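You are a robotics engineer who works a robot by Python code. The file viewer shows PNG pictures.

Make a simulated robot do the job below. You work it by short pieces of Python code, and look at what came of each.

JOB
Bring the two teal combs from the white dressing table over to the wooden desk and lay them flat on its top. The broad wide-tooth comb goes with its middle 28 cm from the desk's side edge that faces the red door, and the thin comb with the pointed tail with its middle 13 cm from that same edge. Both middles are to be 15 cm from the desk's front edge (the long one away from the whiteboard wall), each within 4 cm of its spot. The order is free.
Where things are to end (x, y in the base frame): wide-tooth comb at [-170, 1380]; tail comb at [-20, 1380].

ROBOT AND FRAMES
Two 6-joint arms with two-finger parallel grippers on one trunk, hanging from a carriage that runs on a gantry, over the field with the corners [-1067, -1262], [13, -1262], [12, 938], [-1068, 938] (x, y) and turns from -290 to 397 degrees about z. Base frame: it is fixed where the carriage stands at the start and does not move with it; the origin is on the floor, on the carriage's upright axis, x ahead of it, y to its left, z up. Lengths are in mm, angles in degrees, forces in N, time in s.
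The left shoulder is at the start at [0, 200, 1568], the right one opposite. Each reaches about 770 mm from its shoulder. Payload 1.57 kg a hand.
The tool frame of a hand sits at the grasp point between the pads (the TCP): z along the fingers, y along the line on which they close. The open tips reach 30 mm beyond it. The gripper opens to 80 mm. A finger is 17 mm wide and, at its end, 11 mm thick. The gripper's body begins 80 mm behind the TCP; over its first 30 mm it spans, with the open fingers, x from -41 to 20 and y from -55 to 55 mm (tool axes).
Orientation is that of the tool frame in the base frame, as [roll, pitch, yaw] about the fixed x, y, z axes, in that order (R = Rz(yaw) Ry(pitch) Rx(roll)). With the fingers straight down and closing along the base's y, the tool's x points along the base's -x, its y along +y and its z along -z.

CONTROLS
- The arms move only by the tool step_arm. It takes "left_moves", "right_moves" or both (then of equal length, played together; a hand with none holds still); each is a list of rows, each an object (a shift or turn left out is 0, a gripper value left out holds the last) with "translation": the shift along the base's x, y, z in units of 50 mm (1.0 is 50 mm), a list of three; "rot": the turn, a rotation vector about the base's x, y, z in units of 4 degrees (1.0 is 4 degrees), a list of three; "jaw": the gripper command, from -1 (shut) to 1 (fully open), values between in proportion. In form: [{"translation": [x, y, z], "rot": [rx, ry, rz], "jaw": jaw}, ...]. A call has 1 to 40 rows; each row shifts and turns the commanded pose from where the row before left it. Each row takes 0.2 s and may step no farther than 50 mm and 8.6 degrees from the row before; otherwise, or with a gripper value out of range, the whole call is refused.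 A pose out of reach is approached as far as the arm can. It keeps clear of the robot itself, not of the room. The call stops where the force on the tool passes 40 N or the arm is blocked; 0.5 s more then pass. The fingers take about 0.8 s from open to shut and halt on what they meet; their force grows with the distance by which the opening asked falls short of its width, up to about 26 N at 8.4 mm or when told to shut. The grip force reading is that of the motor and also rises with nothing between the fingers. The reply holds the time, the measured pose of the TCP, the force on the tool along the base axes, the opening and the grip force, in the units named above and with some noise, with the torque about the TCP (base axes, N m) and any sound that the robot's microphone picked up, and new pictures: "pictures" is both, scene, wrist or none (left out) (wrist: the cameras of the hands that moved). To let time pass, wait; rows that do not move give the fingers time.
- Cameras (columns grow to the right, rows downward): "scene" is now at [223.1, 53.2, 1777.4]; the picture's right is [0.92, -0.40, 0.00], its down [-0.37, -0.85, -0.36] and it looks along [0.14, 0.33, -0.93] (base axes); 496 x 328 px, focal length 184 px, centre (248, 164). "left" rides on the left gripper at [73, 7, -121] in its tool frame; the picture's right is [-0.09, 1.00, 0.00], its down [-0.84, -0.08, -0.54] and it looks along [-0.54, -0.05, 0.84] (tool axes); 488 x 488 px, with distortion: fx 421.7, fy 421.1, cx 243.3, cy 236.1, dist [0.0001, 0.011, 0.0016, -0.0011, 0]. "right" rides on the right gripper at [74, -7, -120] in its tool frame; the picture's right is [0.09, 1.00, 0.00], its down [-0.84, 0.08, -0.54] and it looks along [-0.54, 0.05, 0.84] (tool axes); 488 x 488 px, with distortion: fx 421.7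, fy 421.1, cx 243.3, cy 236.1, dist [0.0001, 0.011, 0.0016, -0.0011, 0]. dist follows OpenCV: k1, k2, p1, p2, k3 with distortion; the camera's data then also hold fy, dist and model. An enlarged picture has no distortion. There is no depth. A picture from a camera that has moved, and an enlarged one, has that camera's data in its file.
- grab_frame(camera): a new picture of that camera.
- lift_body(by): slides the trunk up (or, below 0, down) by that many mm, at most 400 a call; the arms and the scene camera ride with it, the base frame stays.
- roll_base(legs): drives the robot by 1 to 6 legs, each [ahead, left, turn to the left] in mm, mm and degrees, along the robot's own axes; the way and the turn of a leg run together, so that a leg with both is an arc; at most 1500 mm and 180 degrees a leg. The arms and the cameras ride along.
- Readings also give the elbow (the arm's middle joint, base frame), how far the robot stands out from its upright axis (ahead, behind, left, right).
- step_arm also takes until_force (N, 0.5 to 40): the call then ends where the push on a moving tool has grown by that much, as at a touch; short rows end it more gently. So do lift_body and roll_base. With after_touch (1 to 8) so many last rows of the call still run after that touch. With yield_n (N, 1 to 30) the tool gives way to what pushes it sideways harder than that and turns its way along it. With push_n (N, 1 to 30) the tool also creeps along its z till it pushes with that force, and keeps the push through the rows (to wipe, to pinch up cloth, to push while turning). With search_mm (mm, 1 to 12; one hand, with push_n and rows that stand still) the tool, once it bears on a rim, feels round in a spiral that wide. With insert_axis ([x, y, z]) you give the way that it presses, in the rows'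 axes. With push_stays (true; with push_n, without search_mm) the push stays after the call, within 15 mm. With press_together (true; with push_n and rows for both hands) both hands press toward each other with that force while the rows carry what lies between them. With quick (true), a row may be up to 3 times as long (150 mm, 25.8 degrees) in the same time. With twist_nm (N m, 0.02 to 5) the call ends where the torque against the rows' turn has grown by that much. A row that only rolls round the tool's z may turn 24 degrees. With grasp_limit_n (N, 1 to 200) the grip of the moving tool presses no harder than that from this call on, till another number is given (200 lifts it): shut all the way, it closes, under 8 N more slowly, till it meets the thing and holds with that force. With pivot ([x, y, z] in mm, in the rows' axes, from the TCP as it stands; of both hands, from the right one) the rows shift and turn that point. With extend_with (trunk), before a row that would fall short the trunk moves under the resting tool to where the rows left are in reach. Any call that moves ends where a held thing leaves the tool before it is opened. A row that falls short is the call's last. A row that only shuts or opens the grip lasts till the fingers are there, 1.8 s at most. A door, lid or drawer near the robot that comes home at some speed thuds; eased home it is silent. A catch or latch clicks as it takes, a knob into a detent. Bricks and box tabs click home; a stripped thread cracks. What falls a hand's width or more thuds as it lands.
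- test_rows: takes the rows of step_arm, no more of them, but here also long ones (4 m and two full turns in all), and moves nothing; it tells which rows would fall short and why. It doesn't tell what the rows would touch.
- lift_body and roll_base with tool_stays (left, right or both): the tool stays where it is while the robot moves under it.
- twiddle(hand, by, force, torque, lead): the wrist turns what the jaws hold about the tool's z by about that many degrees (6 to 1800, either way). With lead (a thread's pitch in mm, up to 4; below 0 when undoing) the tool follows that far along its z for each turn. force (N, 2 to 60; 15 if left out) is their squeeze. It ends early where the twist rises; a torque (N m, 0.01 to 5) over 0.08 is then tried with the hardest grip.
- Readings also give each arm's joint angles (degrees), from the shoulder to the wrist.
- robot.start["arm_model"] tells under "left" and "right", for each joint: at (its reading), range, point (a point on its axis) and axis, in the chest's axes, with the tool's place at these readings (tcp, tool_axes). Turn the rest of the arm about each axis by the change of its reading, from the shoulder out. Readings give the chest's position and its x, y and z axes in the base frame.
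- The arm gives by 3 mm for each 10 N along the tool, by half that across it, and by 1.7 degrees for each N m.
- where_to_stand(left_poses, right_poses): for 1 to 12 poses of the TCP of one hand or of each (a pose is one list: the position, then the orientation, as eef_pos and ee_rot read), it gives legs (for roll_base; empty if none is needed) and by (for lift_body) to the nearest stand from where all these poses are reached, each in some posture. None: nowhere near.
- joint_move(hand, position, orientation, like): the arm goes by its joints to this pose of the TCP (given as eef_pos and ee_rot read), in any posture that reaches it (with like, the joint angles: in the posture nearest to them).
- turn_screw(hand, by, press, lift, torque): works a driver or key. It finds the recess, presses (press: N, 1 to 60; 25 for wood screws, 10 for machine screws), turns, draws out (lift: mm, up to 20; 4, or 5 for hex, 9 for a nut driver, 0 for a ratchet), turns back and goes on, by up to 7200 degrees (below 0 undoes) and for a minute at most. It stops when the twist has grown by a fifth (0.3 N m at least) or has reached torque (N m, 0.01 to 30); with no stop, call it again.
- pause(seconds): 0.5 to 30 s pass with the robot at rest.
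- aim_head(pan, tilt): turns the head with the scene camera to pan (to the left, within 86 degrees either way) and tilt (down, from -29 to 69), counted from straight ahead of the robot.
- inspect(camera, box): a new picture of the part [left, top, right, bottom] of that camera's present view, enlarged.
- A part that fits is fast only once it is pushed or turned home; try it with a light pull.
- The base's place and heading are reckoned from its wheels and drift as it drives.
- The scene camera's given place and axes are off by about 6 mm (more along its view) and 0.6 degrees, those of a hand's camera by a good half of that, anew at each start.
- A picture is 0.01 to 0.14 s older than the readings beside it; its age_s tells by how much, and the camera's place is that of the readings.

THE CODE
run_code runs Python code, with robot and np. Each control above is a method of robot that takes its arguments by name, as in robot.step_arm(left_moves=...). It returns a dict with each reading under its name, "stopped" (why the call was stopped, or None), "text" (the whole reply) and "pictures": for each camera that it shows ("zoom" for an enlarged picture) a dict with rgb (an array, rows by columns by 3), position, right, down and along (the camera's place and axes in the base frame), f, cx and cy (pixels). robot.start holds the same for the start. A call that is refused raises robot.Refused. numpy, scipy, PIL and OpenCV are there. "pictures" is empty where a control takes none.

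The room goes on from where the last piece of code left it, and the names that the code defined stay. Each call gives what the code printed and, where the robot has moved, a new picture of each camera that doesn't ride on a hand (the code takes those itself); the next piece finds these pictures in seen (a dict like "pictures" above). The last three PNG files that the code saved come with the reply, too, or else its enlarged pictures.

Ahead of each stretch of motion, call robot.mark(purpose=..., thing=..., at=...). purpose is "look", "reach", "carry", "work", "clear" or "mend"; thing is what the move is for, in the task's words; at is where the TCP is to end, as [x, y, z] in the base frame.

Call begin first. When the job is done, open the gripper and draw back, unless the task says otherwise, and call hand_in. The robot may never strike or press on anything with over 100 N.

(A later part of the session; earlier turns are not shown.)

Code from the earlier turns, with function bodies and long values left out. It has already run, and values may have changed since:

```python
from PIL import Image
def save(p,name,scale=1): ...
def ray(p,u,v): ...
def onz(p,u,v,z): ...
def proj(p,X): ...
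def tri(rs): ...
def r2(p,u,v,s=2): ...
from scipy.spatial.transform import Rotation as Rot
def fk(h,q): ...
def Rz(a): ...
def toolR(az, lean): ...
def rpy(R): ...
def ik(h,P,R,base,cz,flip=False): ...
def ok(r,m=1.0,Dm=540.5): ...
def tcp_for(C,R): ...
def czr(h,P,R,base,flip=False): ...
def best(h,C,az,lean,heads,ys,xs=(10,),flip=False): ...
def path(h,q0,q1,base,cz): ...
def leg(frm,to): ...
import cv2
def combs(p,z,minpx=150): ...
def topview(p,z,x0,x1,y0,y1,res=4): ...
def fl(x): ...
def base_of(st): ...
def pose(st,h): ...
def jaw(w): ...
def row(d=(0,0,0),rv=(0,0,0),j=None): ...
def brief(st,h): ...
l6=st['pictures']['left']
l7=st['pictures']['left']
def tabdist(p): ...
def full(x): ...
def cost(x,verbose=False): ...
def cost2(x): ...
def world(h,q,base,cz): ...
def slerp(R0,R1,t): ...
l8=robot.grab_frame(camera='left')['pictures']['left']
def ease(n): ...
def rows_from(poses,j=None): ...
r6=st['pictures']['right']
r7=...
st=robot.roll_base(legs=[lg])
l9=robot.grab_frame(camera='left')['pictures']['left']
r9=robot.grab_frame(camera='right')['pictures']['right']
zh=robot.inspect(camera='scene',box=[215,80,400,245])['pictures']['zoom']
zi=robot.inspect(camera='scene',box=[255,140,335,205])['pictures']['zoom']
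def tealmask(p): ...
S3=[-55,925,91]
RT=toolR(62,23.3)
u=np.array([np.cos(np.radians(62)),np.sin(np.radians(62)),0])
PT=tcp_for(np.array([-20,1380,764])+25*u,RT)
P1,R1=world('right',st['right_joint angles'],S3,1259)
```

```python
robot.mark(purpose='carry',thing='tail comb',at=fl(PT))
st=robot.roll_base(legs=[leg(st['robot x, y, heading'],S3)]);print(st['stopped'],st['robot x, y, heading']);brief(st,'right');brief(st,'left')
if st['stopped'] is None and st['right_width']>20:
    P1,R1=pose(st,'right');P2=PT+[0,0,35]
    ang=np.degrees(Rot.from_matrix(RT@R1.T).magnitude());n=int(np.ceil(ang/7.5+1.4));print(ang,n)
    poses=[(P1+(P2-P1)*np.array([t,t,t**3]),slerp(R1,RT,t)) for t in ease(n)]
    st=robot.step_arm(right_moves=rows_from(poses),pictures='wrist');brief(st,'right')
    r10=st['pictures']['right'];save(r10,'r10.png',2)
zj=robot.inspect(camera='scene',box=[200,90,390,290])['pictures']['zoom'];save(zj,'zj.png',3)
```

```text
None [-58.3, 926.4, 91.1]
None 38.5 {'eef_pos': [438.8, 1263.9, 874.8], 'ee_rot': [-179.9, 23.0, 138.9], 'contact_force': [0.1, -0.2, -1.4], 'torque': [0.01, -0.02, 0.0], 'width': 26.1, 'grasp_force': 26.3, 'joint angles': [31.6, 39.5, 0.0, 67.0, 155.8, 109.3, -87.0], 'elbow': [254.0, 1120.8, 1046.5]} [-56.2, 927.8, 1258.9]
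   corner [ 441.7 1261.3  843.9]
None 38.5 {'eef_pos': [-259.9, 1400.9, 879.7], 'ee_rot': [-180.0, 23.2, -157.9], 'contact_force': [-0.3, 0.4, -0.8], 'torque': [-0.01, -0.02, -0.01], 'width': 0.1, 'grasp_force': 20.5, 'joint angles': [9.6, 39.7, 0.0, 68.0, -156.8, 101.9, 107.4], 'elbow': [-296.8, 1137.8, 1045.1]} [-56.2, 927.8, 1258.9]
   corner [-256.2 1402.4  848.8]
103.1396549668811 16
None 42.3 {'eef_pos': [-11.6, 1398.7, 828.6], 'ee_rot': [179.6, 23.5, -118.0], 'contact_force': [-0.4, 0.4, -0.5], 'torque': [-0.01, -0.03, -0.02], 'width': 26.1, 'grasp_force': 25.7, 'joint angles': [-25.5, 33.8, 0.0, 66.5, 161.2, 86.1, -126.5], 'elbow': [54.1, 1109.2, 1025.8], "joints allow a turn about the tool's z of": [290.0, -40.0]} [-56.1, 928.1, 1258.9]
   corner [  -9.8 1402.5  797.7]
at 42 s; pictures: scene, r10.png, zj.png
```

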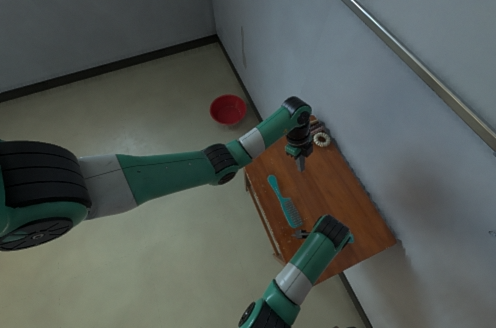

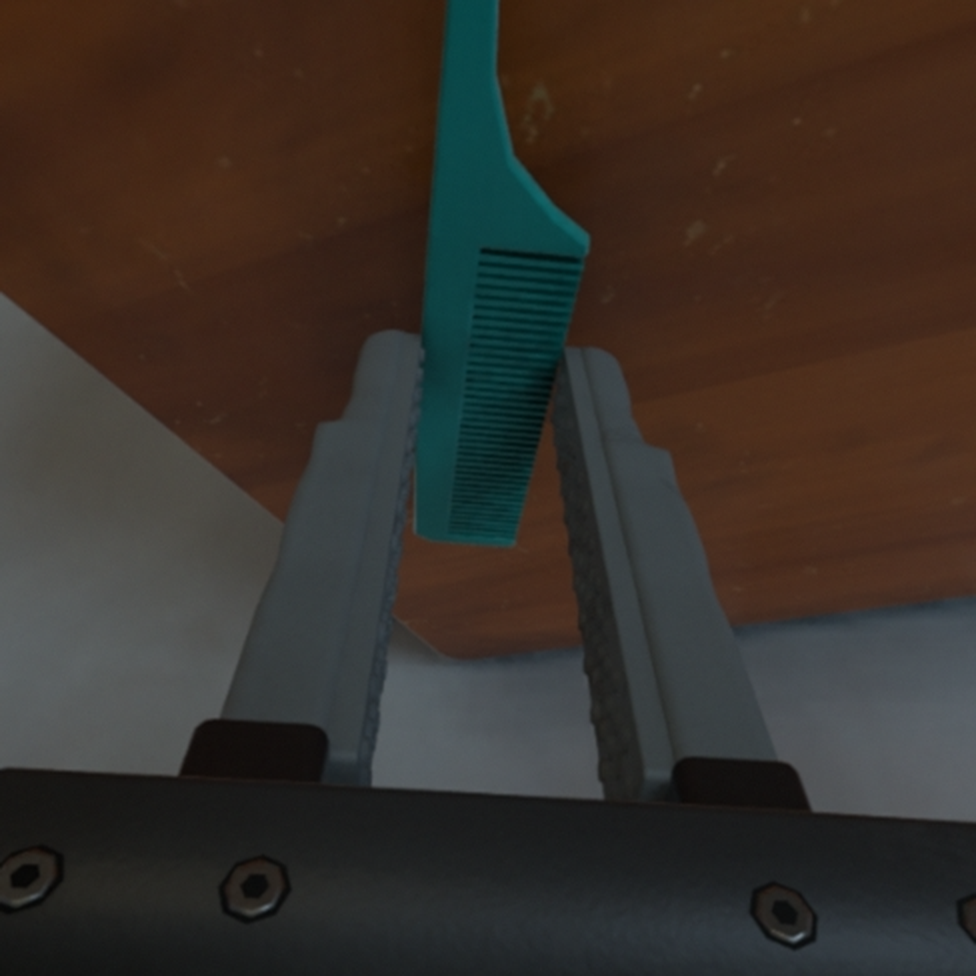

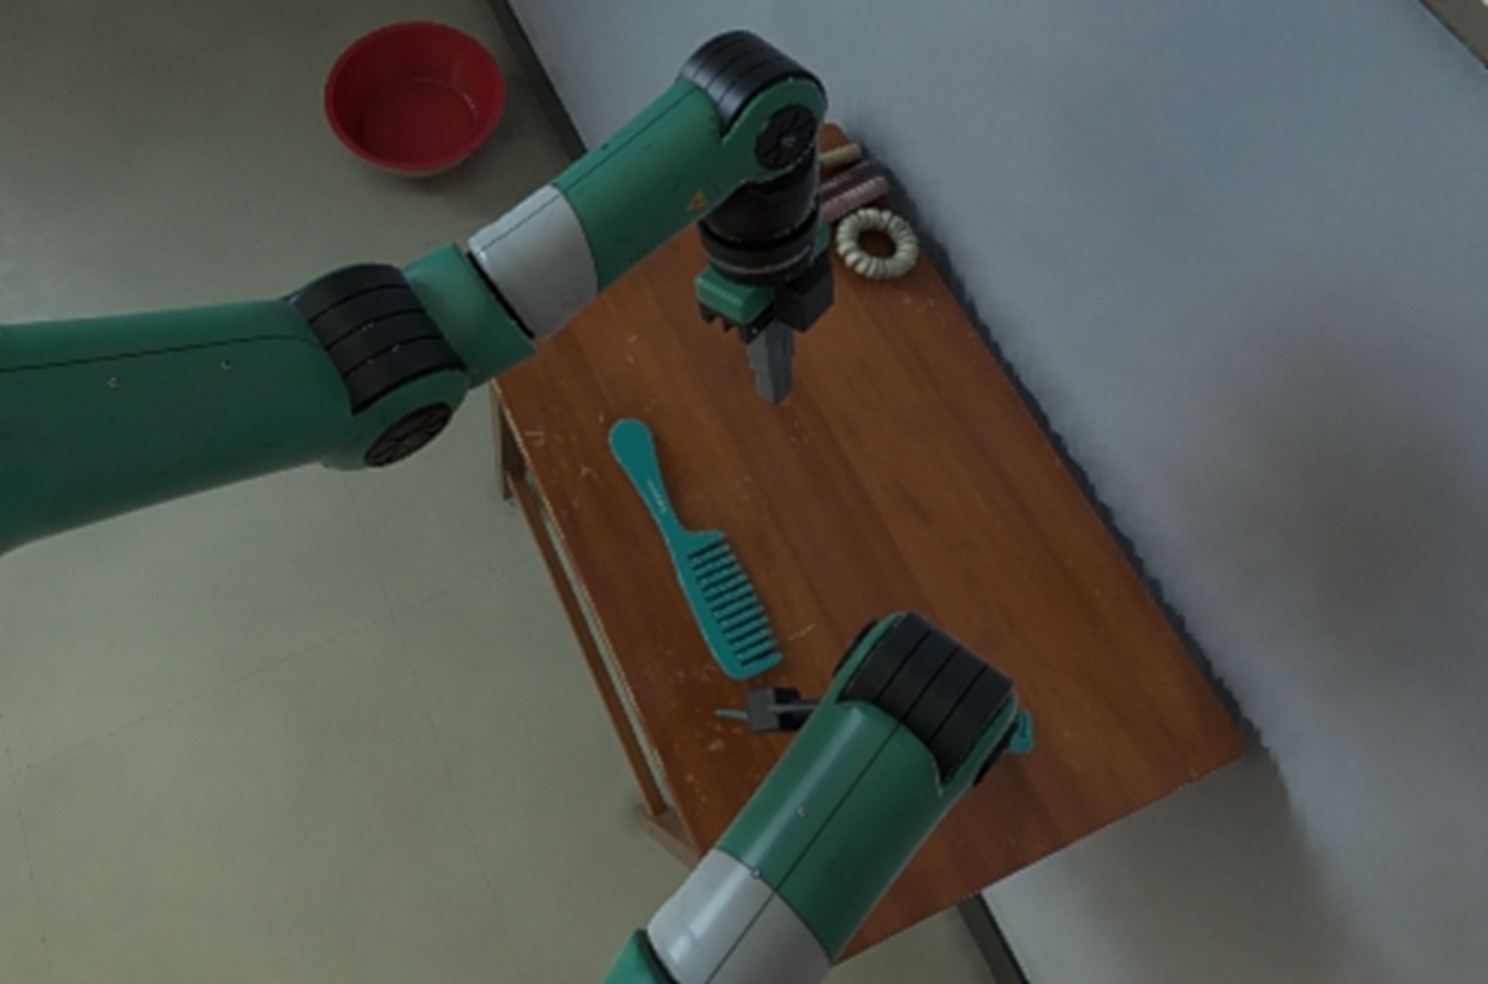

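```python
print('edges',[onz(zj,u/3,v/3,765)[:2] for u,v in [(497,380),(697,855),(840,962),(1246,753)]])
tip=onz(zj,716/3,712/3,801);end=onz(zj,1033/3,731/3,801);print('tail comb',tip,end,(tip+end)/2)
print('right cam side edge',[onz(r10,(u-11)/2,(v-10)/2,765)[:2] for u,v in [(0,295),(280,520)]])
if np.linalg.norm(((tip+end)/2)[:2]-[-20,1380])<15:
    st=robot.step_arm(right_moves=[row((0.5,0,-5))]*5+[row((0,0,-3)),row((0,0,-2))]+[row((0,0,-1))]*12,until_force=3,pictures='wrist');brief(st,'right')
    r11=st['pictures']['right'];save(r11,'r11.png',2)
```

```text
edges [array([-359.4, 1236. ]), array([  16.9, 1233. ]), array([ 109.5, 1292.7]), array([ 108.2, 1625.6])]
tail comb [ -63.2 1280.   801. ] [  30.2 1475.3  801. ] [ -16.5 1377.7  801. ]
right cam side edge [array([ 110.1, 1376.6]), array([ 108.1, 1487.3])]
stopped in row 9 (right hand): the force on the tool changed by as much as was asked; the commanded pose now lies on the row's line, as far along as the tool got 44.5 {'eef_pos': [-7.6, 1399.3, 801.5], 'ee_rot': [179.6, 23.5, -118.1], 'contact_force': [0.5, 0.0, 0.6], 'torque': [0.0, 0.02, 0.0], 'width': 26.1, 'grasp_force': 26.3, 'joint angles': [-25.1, 33.7, 0.0, 60.2, 161.0, 79.9, -124.7], 'elbow': [54.7, 1108.3, 1027.6], "joints allow a turn about the tool's z of": [290.0, -40.0]} [-56.1, 928.2, 1258.9]
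   corner [  -5.8 1403.1  770.6]
at 45 s; pictures: scene, r11.png
```

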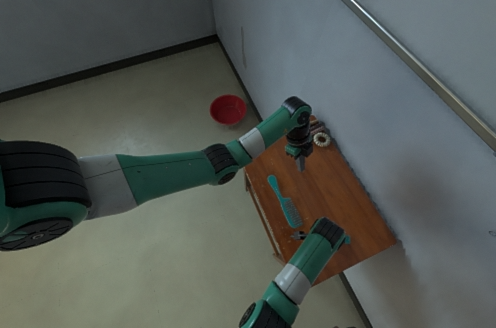

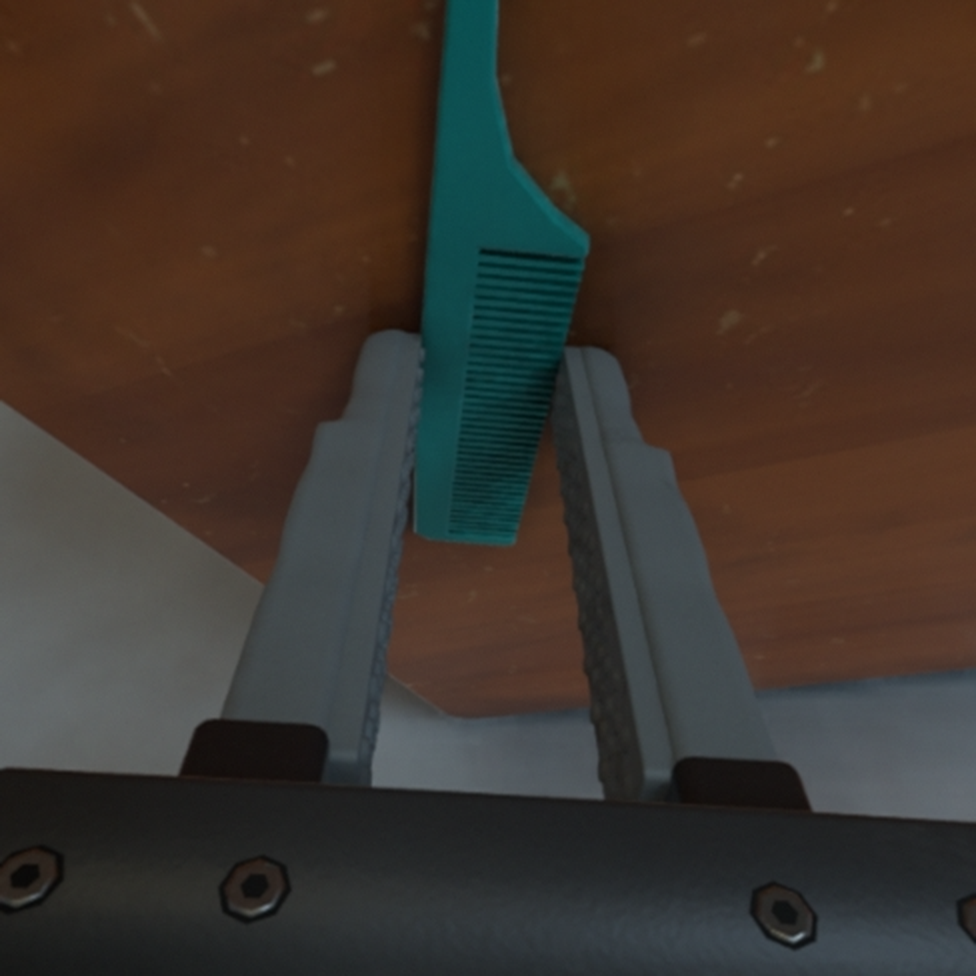

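```python
for a,b in (((693,232),(728,321)),((722,166),(762,257)),((696,91),(735,181)),((541,97),(562,185)),((225,163),(209,252))):
    print(tri([r2(r10,a[0]-11,a[1]-10),r2(r11,b[0]-11,b[1]-10)]))
zk=robot.inspect(camera='scene',box=[250,168,340,245])['pictures']['zoom'];save(zk,'zk.png',3)
rz=robot.inspect(camera='right',box=[160,100,340,280])['pictures']['zoom'];save(rz,'rz.png',2)
for X in combs(zk,775): print(len(X),X.mean(0),X.min(0),X.max(0))
```

```text
(array([ -46.6, 1415.6,  767.4]), [np.float64(0.4339104515587539), np.float64(0.43391045155874663)])
(array([ -55. , 1400.9,  768.7]), [np.float64(0.28799419867301834), np.float64(0.28799419867299464)])
(array([ -53.5, 1384.7,  767.5]), [np.float64(0.20313789871601076), np.float64(0.2031378987160477)])
(array([ -27. , 1377.1,  764.9]), [np.float64(0.31663752841217413), np.float64(0.31663752841215154)])
(array([  36.6, 1366.9,  765. ]), [np.float64(0.1421437738382595), np.float64(0.14214377383868773)])
7940 [-164.5 1319.7] [-285.5 1297.5] [ -73.6 1349.3]
4301 [ -14.1 1365.2] [ -67.5 1311. ] [  21.6 1422.1]
408 [  21.  1442.6] [   7.4 1419.3] [  31.8 1467.5]
645 [  30.2 1466. ] [  15.5 1452.3] [  42.8 1478.3]
at 45 s; pictures: zk.png, rz.png
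```

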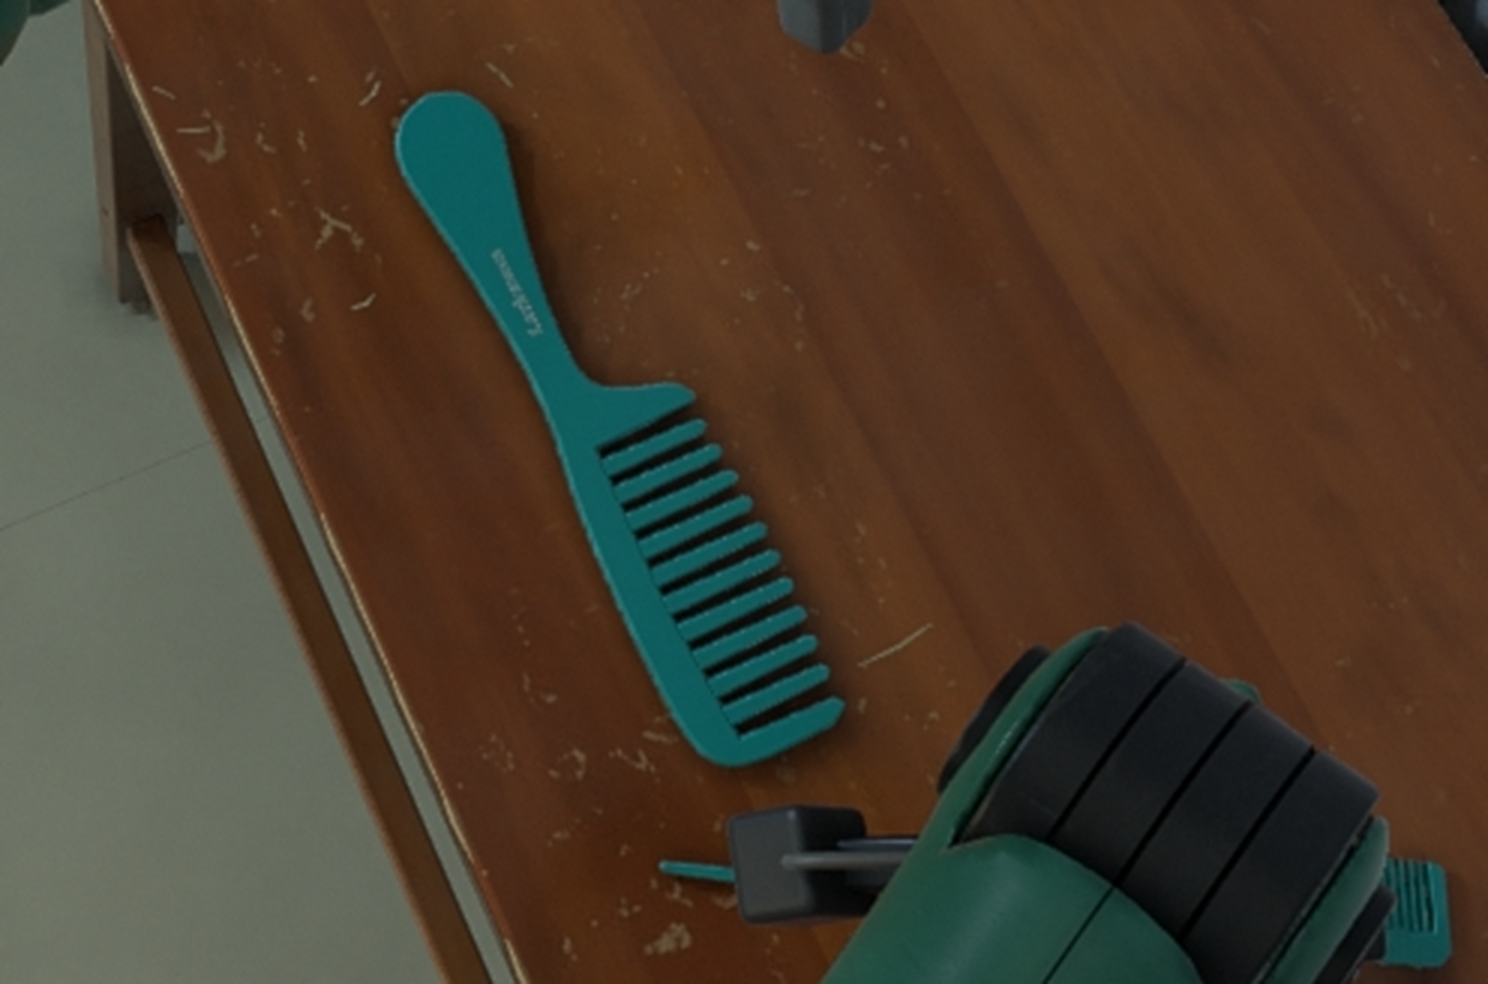

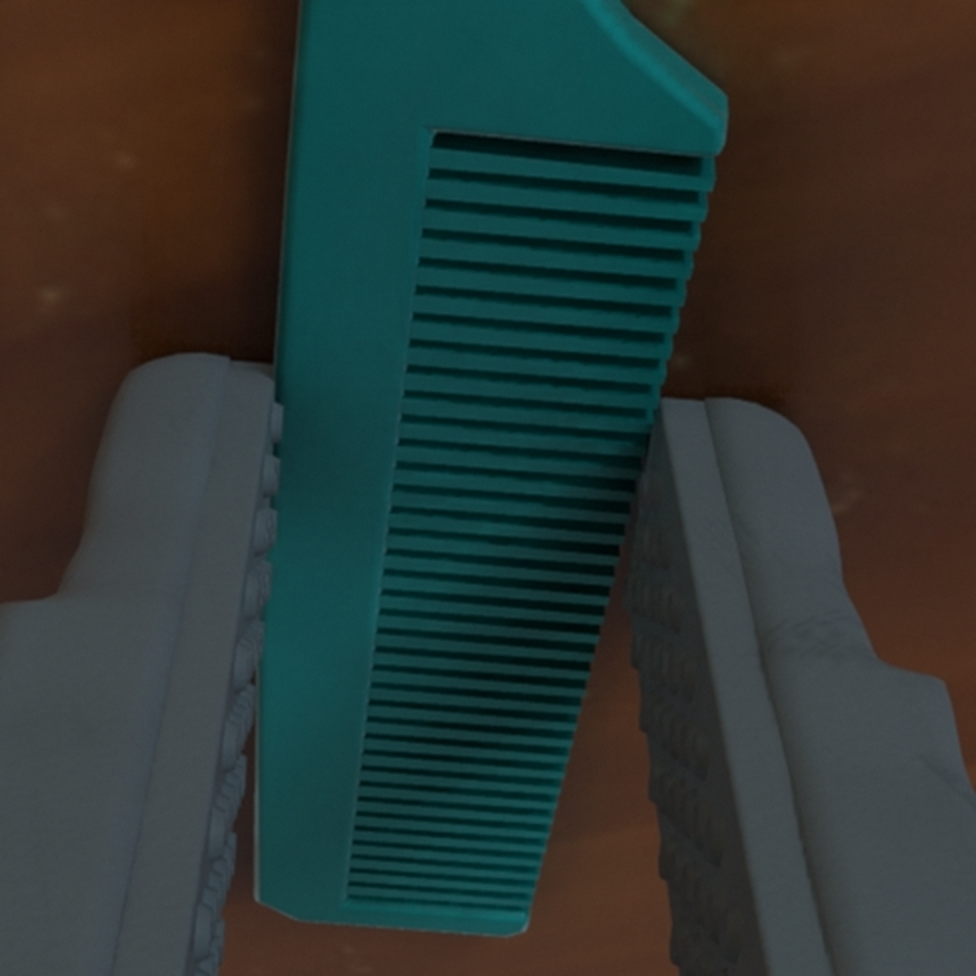

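```python
P,R=pose(st,'right')
rows=[row(j=jaw(42)),row((0,0,8)),row((3,-3,20)),row((18,-14,22),j=1),row((32,-22,16)),row((34,-22,9)),row((25,-15,4)),row((10,-6,1))]
t=robot.test_rows(right_moves=rows)['text'];print(t)
assert 'every row' in t
robot.mark(purpose='clear',thing='tail comb',at=fl(P+[122,-82,80]))
st=robot.step_arm(right_moves=rows);brief(st,'right')
RW=toolR(0,23);PW=tcp_for([-160,1322.5,769],RW)
P1,R1=pose(st,'left');P2=PW+[0,0,18]
poses=[(P1+(P2-P1)*np.array([t,t,t**1.6]),slerp(R1,RW,t)) for t in ease(7)]
robot.mark(purpose='mend',thing='wide-tooth comb',at=fl(PW))
st=robot.step_arm(left_moves=rows_from(poses,jaw(64)),pictures='wrist');brief(st,'left')
l10=st['pictures']['left'];save(l10,'l10.png',2)
Image.fromarray(topview(l10,775,-260,60,1260,1490,3)).save('tv.png')
```

```text
every row is in reach
None 46.9 {'eef_pos': [113.1, 1313.7, 879.6], 'ee_rot': [-179.8, 23.6, -117.8], 'contact_force': [0.4, 0.4, 0.3], 'torque': [-0.01, 0.01, -0.02], 'width': 79.9, 'grasp_force': 0.1, 'joint angles': [-12.2, 13.6, 0.0, 113.3, 163.9, 108.1, -146.3], 'elbow': [120.8, 1030.8, 970.7], "joints allow a turn about the tool's z of": [310.0, -20.0]} [-56.1, 928.1, 1258.9]
   corner [ 115.2 1317.4  848.7]
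None 48.7 {'eef_pos': [-164.4, 1324.4, 818.2], 'ee_rot': [180.0, 23.1, 179.9], 'contact_force': [-0.1, 0.0, -0.2], 'torque': [-0.03, 0.0, 0.0], 'width': 63.7, 'grasp_force': 0.1, 'joint angles': [-1.8, 26.2, 0.0, 77.3, -156.3, 102.2, 95.9], 'elbow': [-254.9, 1087.1, 1002.4], "joints allow a turn about the tool's z of": [260.0, -70.0]} [-56.1, 928.1, 1258.9]
   corner [-160.4 1324.4  787.3]
at 49 s; pictures: scene, l10.png, tv.png
```

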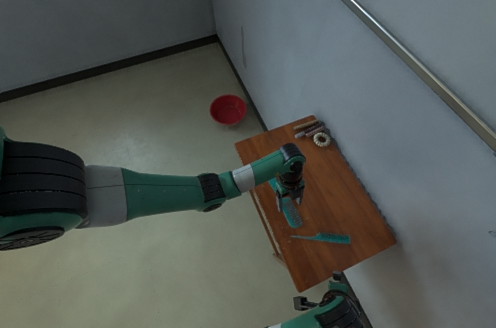

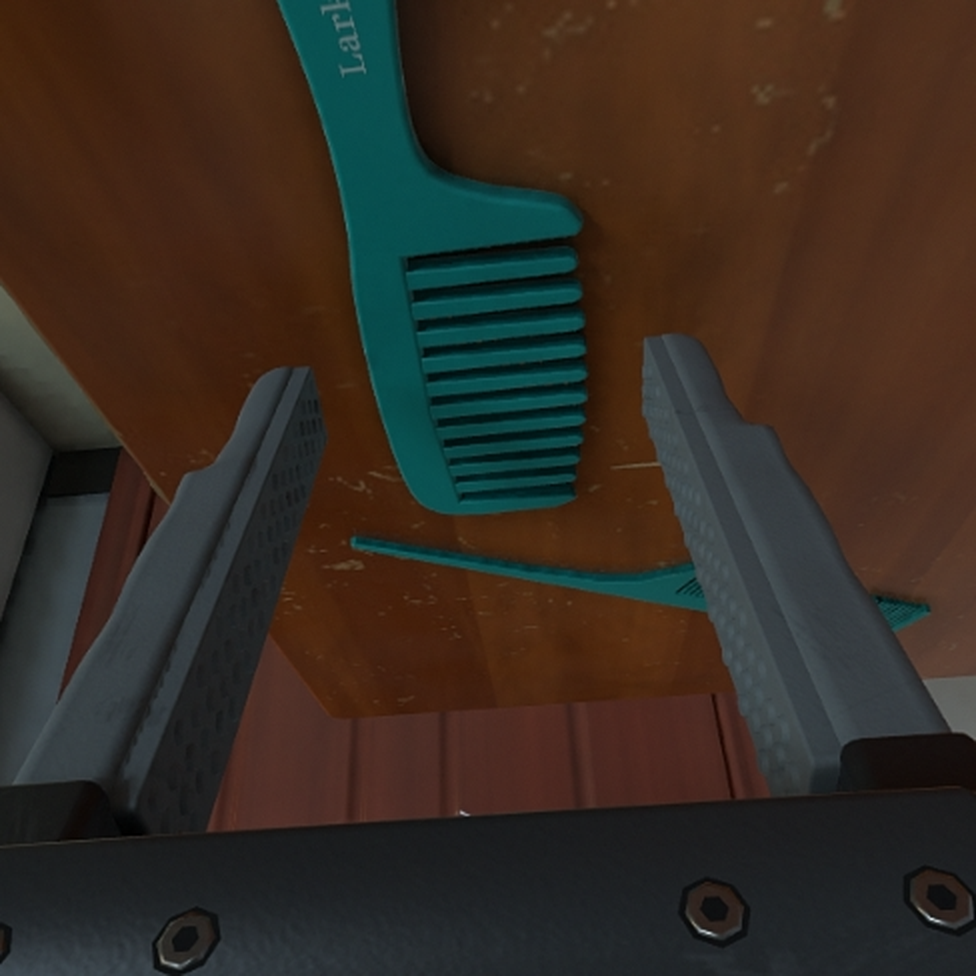

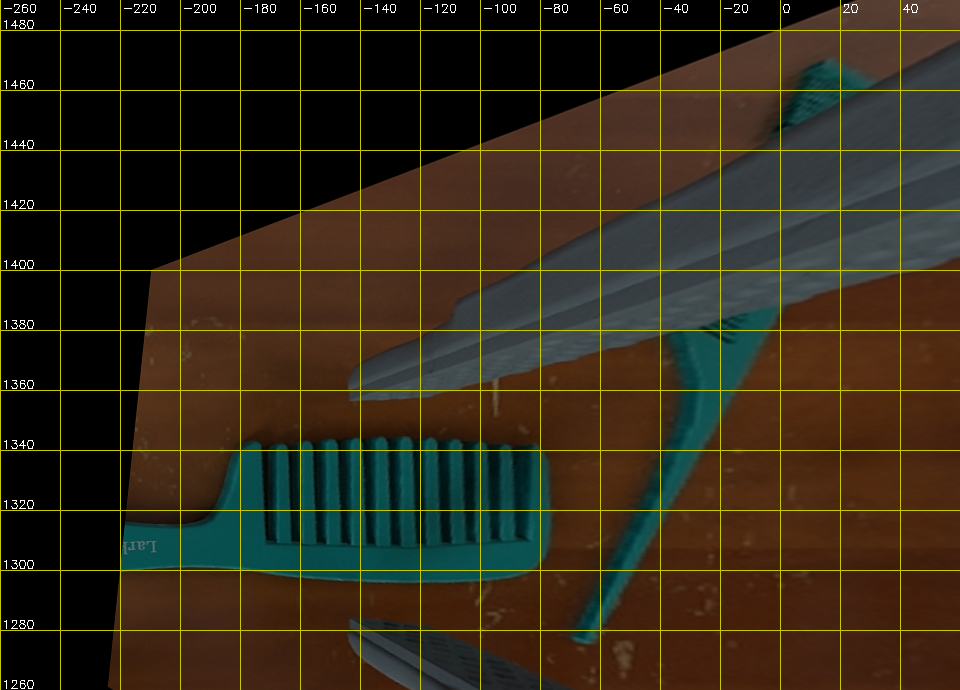

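```python
st=robot.step_arm(left_moves=[row((0.3,-1,-4))]*3+[row((0,0,-2))]+[row((0,0,-1))]*10,until_force=3);brief(st,'left')
P,R=pose(st,'left');cz=(P+R@[8.5,0,30])[2]
if st['stopped'] and cz<771.8:
    st=robot.step_arm(left_moves=[row(j=-1)],grasp_limit_n=14,pictures='wrist');brief(st,'left')
l11=robot.grab_frame(camera='left')['pictures']['left'];save(l11,'l11.png',2)
zl=robot.inspect(camera='scene',box=[250,165,370,260])['pictures']['zoom']
Image.fromarray(topview(zl,775,-300,120,1220,1500,3)).save('tv.png')
```

```text
stopped in row 10 (left hand): the force on the tool changed by as much as was asked; the commanded pose now lies on the row's line, as far along as the tool got 51.1 {'eef_pos': [-162.0, 1319.6, 801.2], 'ee_rot': [180.0, 23.2, -180.0], 'contact_force': [-0.2, 0.1, 0.2], 'torque': [0.01, 0.04, 0.0], 'width': 63.7, 'grasp_force': 0.1, 'joint angles': [-2.0, 25.3, 0.0, 74.9, -156.5, 99.0, 94.7], 'elbow': [-252.1, 1080.1, 996.1], "joints allow a turn about the tool's z of": [260.0, -70.0]} [-56.1, 928.2, 1258.8]
   corner [-158.  1319.6  770.3]
None 52.5 {'eef_pos': [-162.1, 1319.6, 801.4], 'ee_rot': [179.8, 23.1, 179.9], 'contact_force': [-0.4, -0.3, 0.6], 'mean force': [-0.13, 0.1, 0.26], 'torque': [-0.01, -0.04, -0.02], 'width': 46.9, 'grasp_force': 12.9, 'joint angles': [-2.1, 25.3, 0.0, 75.0, -156.7, 99.0, 94.8], 'elbow': [-252.1, 1080.1, 996.1], "joints allow a turn about the tool's z of": [260.0, -70.0]} [-56.1, 928.2, 1258.9]
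   corner [-158.1 1319.7  770.5]
at 52 s; pictures: scene, l11.png, tv.png
```

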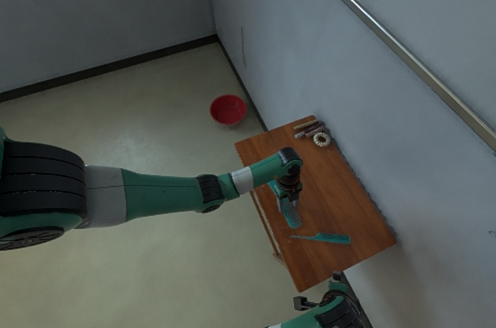

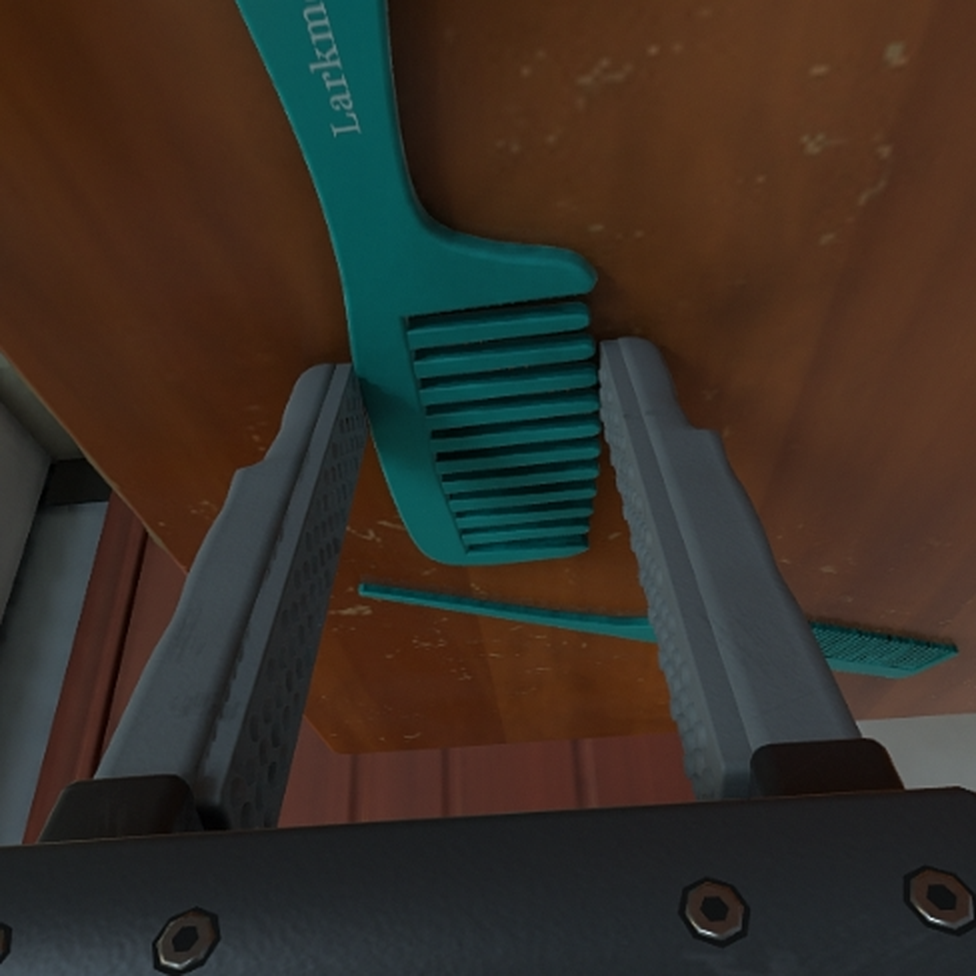

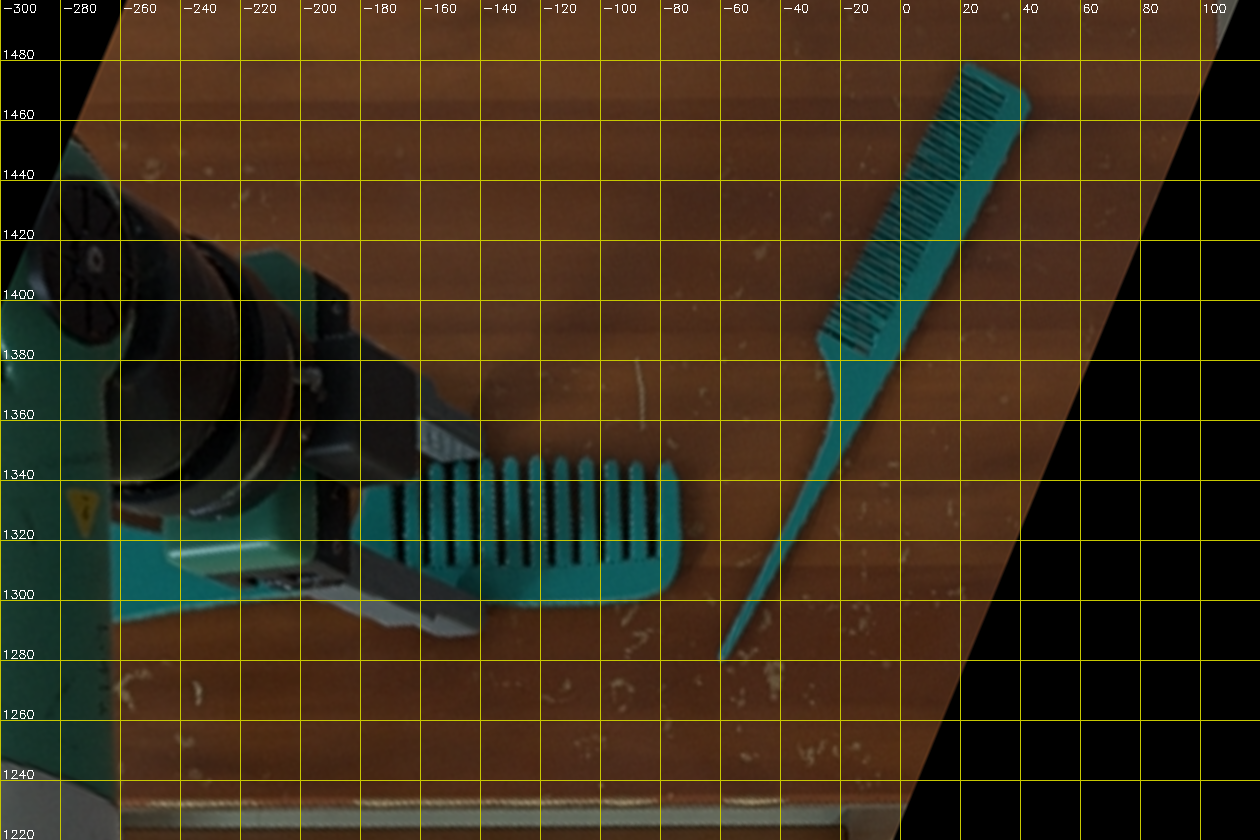

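```python
P,R=pose(st,'left')
robot.mark(purpose='mend',thing='wide-tooth comb',at=fl(P+[6,61,0]))
st=robot.step_arm(left_moves=[row((0,0,6)),row((1,8,7)),row((2,20,2)),row((2,21,-1)),row((1,10,-4)),row((0,2,-5))],pictures='wrist');brief(st,'left')
l12=st['pictures']['left']
if st['stopped'] is None and st['left_width']>40:
    st=robot.step_arm(left_moves=[row((0,0,-2))]+[row((0,0,-1))]*8,until_force=3,pictures='wrist');brief(st,'left')
l13=st['pictures']['left'];Image.fromarray(np.hstack([l12['rgb'],l13['rgb']])).save('w.png')
zl=robot.inspect(camera='scene',box=[250,165,370,260])['pictures']['zoom']
Image.fromarray(topview(zl,775,-300,120,1220,1500,3)).save('tv.png')
```

```text
None 54.1 {'eef_pos': [-155.8, 1382.2, 805.2], 'ee_rot': [180.0, 23.1, 180.0], 'contact_force': [0.0, -0.3, -1.1], 'torque': [0.02, -0.02, 0.02], 'width': 46.9, 'grasp_force': 12.1, 'joint angles': [-2.6, 41.0, 0.0, 47.5, -156.9, 88.0, 90.7], 'elbow': [-252.5, 1147.6, 1049.0], "joints allow a turn about the tool's z of": [260.0, -80.0]} [-56.1, 928.2, 1258.9]
   corner [-151.8 1382.2  774.3]
stopped in row 7 (left hand): the force on the tool changed by as much as was asked; the commanded pose now lies on the row's line, as far along as the tool got 56.1 {'eef_pos': [-155.0, 1383.9, 800.9], 'ee_rot': [180.0, 23.1, 179.9], 'contact_force': [0.9, 0.0, 0.1], 'torque': [-0.03, -0.01, 0.02], 'width': 46.9, 'grasp_force': 12.8, 'joint angles': [-2.7, 41.6, 0.0, 45.1, -156.9, 86.4, 90.0], 'elbow': [-248.8, 1147.4, 1054.4], "joints allow a turn about the tool's z of": [260.0, -80.0]} [-56.1, 928.2, 1258.8]
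   corner [-151.  1383.9  770. ]
at 56 s; pictures: scene, w.png, tv.png
```

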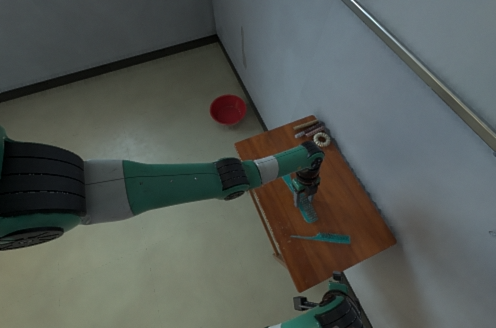

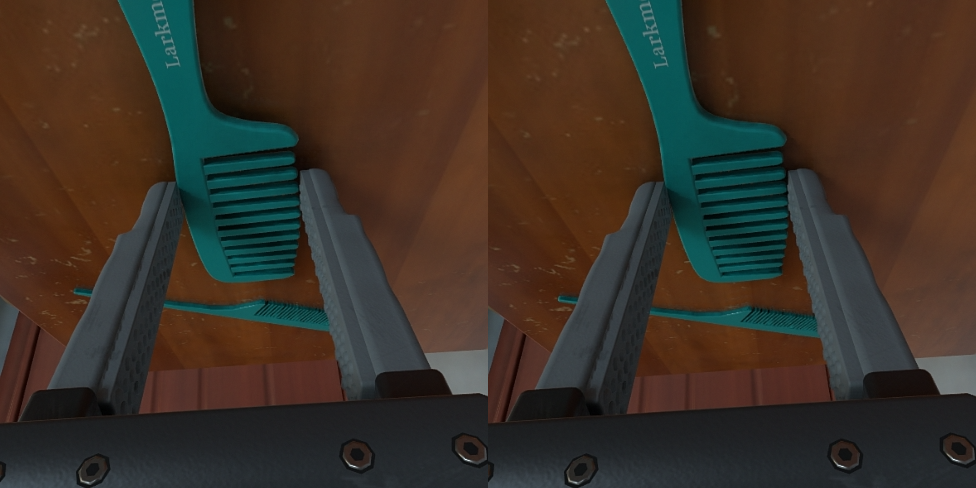

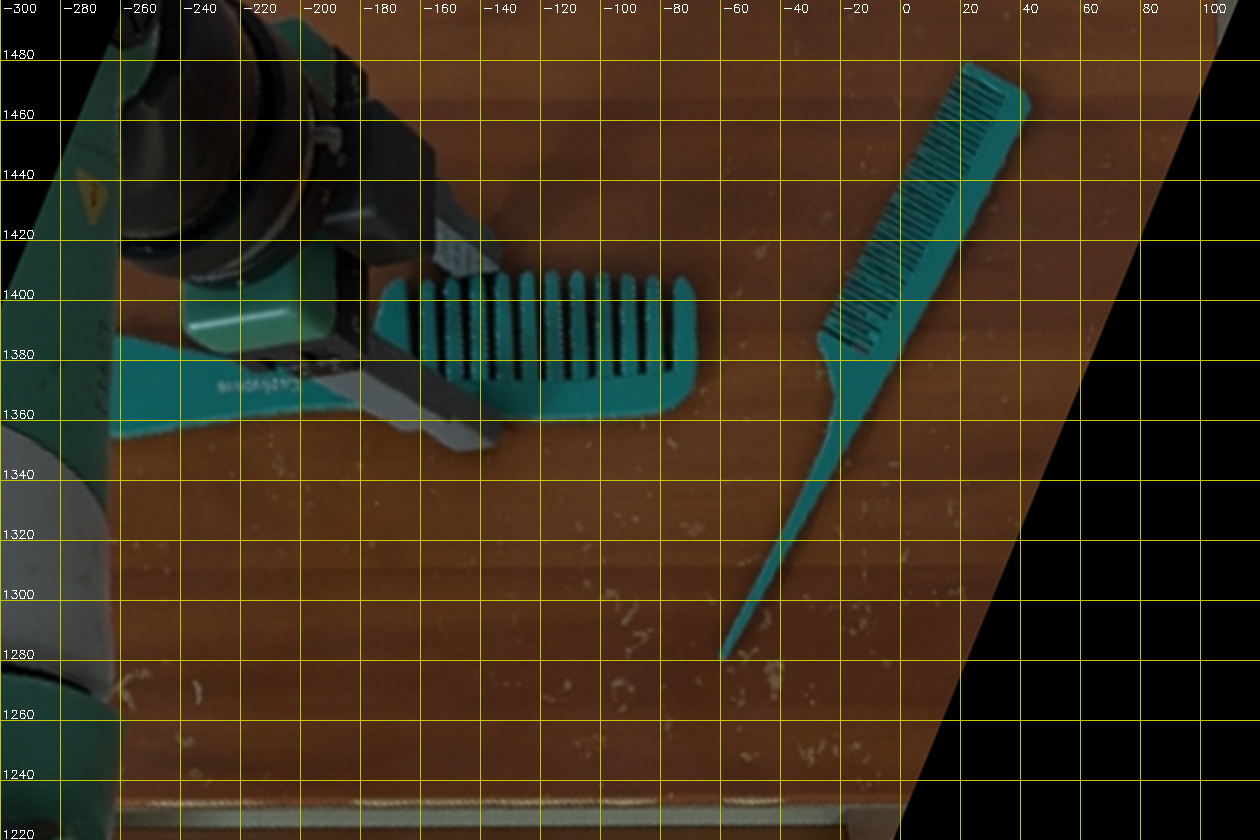

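```python
P,R=pose(st,'left')
ds=[(0,0,8),(-3,0,20),(-18,-5,24),(-34,-10,18),(-38,-11,11),(-30,-9,5),(-12,-4,2)]
rows=[row(j=jaw(68))]+[row(d,j=1) for d in ds]
t=robot.test_rows(left_moves=rows)['text'];print(t)
assert 'every row' in t
robot.mark(purpose='clear',thing='wide-tooth comb',at=fl(P+np.sum(ds,0)))
st=robot.step_arm(left_moves=rows);print(st['text'])
zm=robot.inspect(camera='scene',box=[215,105,410,300])['pictures']['zoom'];save(zm,'zm.png',3)
zl=robot.inspect(camera='scene',box=[240,155,385,280])['pictures']['zoom']
Image.fromarray(topview(zl,774,-320,130,1210,1500,3)).save('tv.png')
for X in combs(zl,775): print(len(X),X.mean(0),(X.min(0)+X.max(0))/2,np.ptp(X,axis=0))
```

```text
left hand would fall short: row 7, 8 (row 7: joint 5 at its end (1 is at the shoulder); short by 7.0 mm and 0.0 degrees; the last pose is in reach with the trunk moved by 50.0 mm; with extend_with the robot looks for a place from which the rows are in reach)
Traceback (most recent call last):
  File "code40", line 6, in <module>
    assert 'every row' in t
           ^^^^^^^^^^^^^^^^
AssertionError
at 56 s; pictures: scene
```

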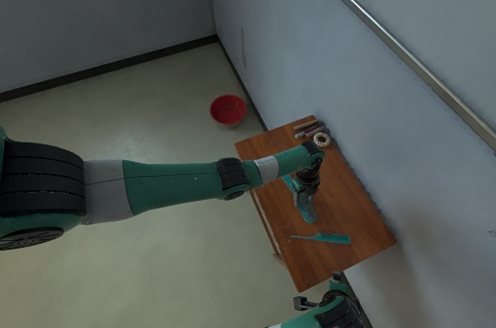

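```python
ds=[(0,0,8),(-3,0,21),(-18,0,25),(-32,0,20),(-34,0,12),(-24,0,6),(-9,0,2)]
rows=[row(j=jaw(68))]+[row(d,j=1) for d in ds]
t=robot.test_rows(left_moves=rows)['text'];print(t)
assert 'every row' in t
robot.mark(purpose='clear',thing='wide-tooth comb',at=fl(P+np.sum(ds,0)))
st=robot.step_arm(left_moves=rows);print(st['text'])
zm=robot.inspect(camera='scene',box=[215,105,410,300])['pictures']['zoom'];save(zm,'zm.png',3)
zl=robot.inspect(camera='scene',box=[240,155,385,280])['pictures']['zoom']
Image.fromarray(topview(zl,774,-320,130,1210,1500,3)).save('tv.png')
for X in combs(zl,775): print(len(X),X.mean(0),(X.min(0)+X.max(0))/2,np.ptp(X,axis=0))
```

```text
every row is in reach
time: 58.7
left_eef_pos: [-274.8, 1382.7, 895.2]
left_ee_rot: [-179.9, 23.1, 179.9]
left_contact_force: [-1.0, 0.4, -0.1]
left_torque: [-0.01, 0.01, 0.0]
left_width: 79.8
left_grasp_force: 0.0
left_joint angles: [12.0, 44.6, 0.0, 62.0, -155.9, 110.4, 84.4]
left_elbow: [-309.0, 1154.4, 1066.7]
right_eef_pos: [113.0, 1313.9, 879.6]
right_ee_rot: [-179.7, 23.6, -117.8]
right_contact_force: [0.4, -0.3, -0.1]
right_torque: [-0.02, 0.01, -0.03]
right_width: 79.9
right_grasp_force: 0.1
right_joint angles: [-12.3, 13.7, 0.0, 113.1, 163.8, 108.1, -146.2]
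right_elbow: [121.4, 1035.2, 972.1]
left joints allow a turn about the tool's z of: [250.0, -80.0]
trunk travel left (down, up): [-258.0, 378.0]
robot x, y, heading: [-55.0, 926.9, 90.8]
stands out: [515.0, 94.0, 352.0, 275.0]
chest position: [-56.1, 928.2, 1258.9]
chest axes: [[-0.0208, 0.9998, 0.0], [-0.9998, -0.0208, 0.0], [0.0, 0.0, 1.0]]
head pan, tilt: [66.5, 68.8]
965 [-403.5 1180.4] [-399.8 1183.8] [ 45.3 106.2]
2973 [-156.5 1378.7] [-173.1 1381.8] [209.1  52.3]
1974 [   2.5 1411.9] [  -7.7 1381.5] [ 98.9 191.5]
at 59 s; pictures: scene, zm.png, tv.png
```

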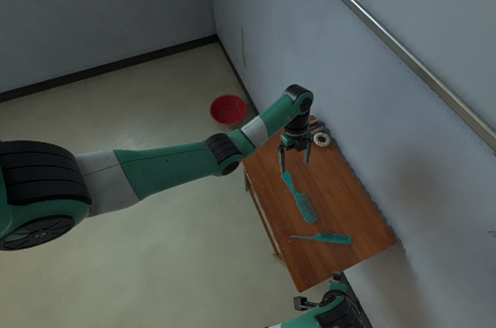

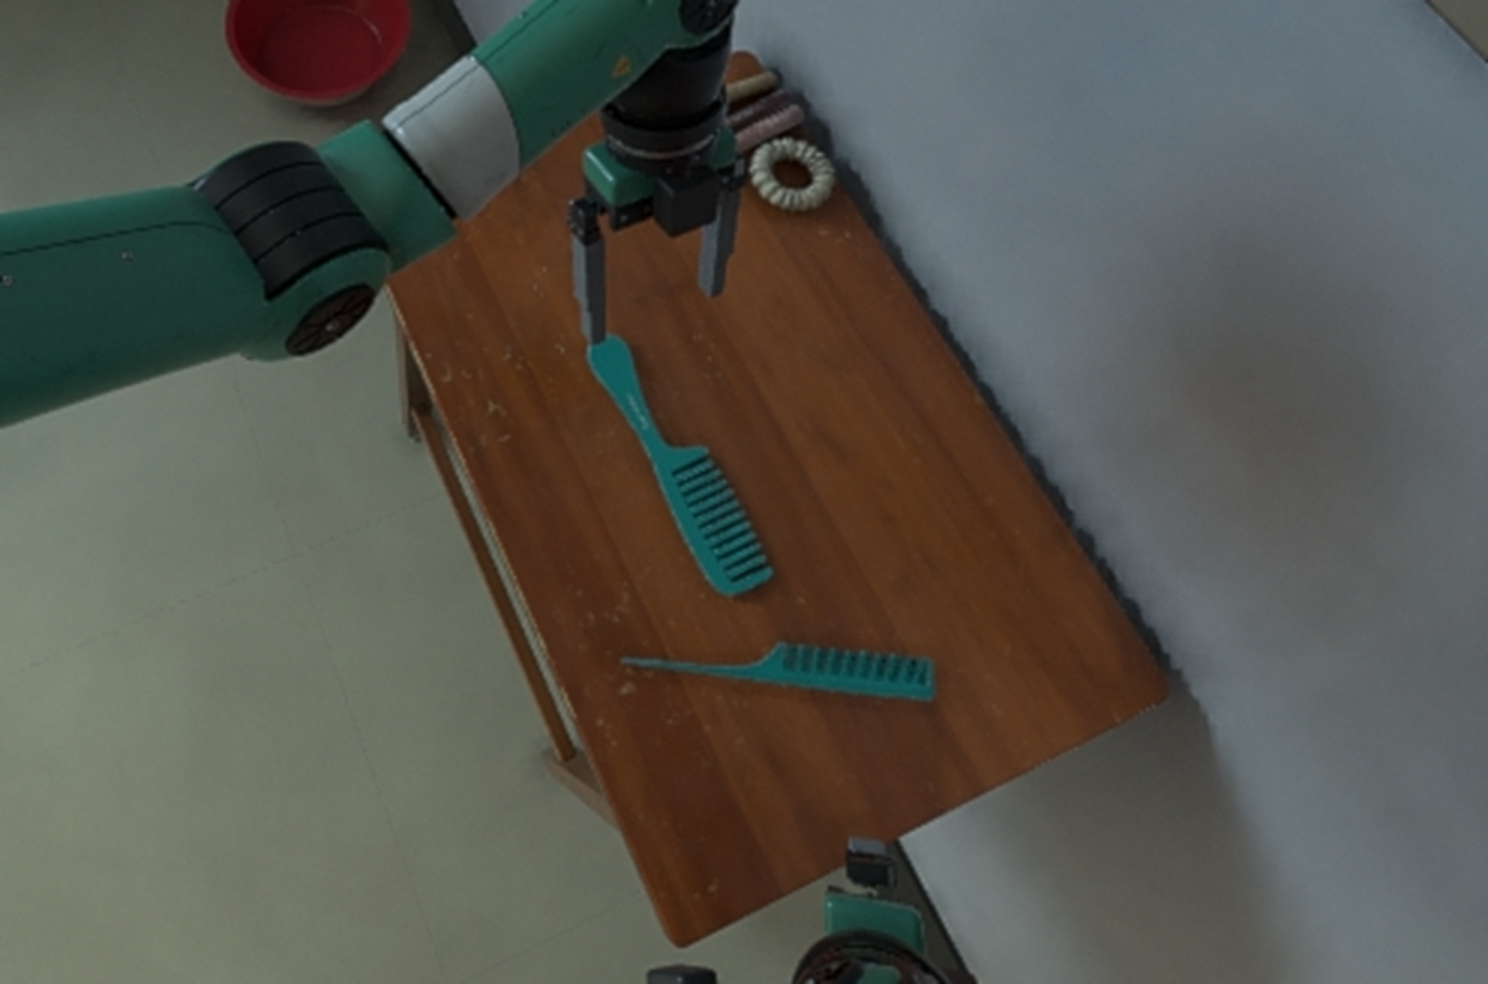

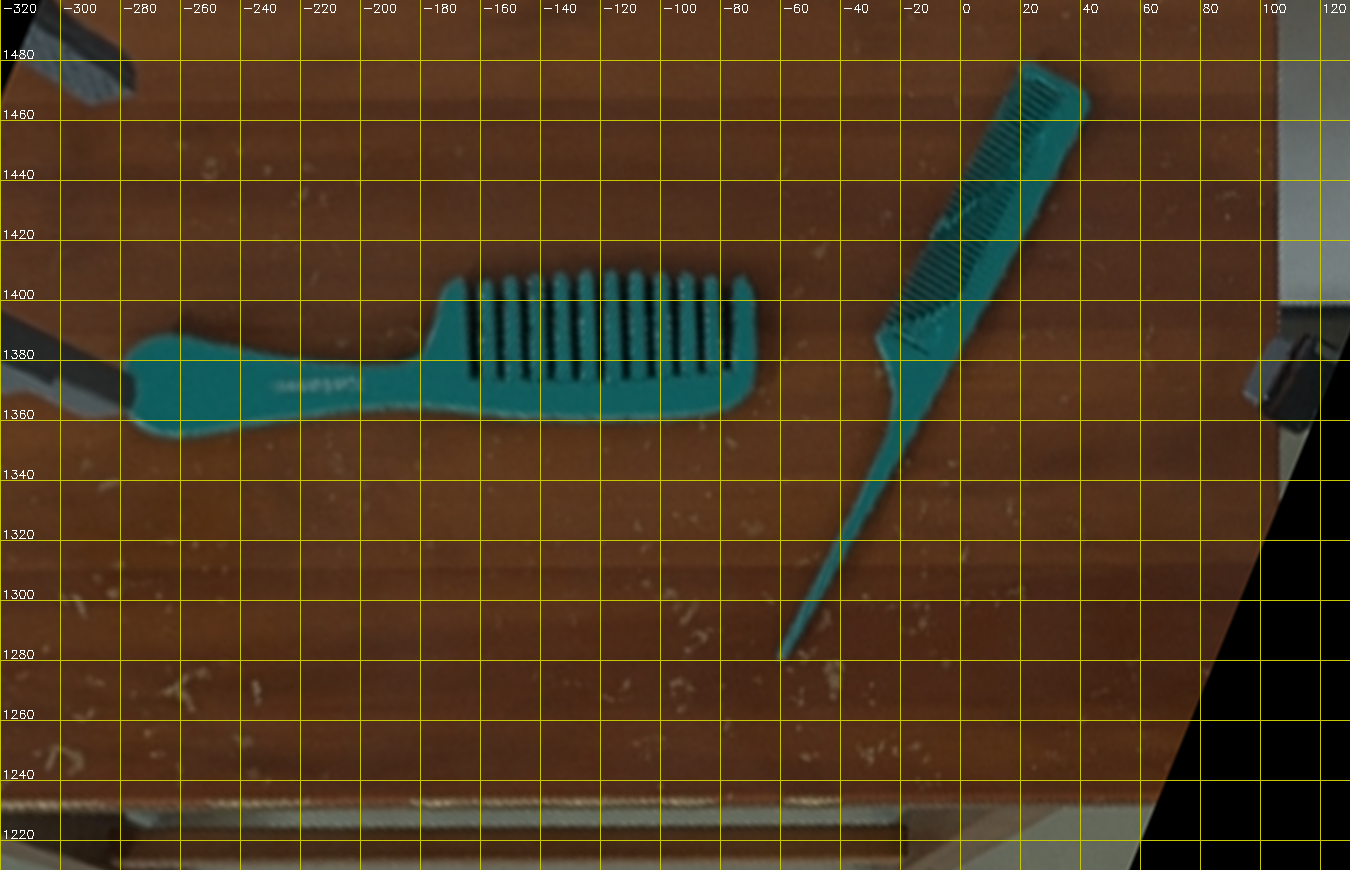

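Request:
hand_in()

```text
Handed in.
```

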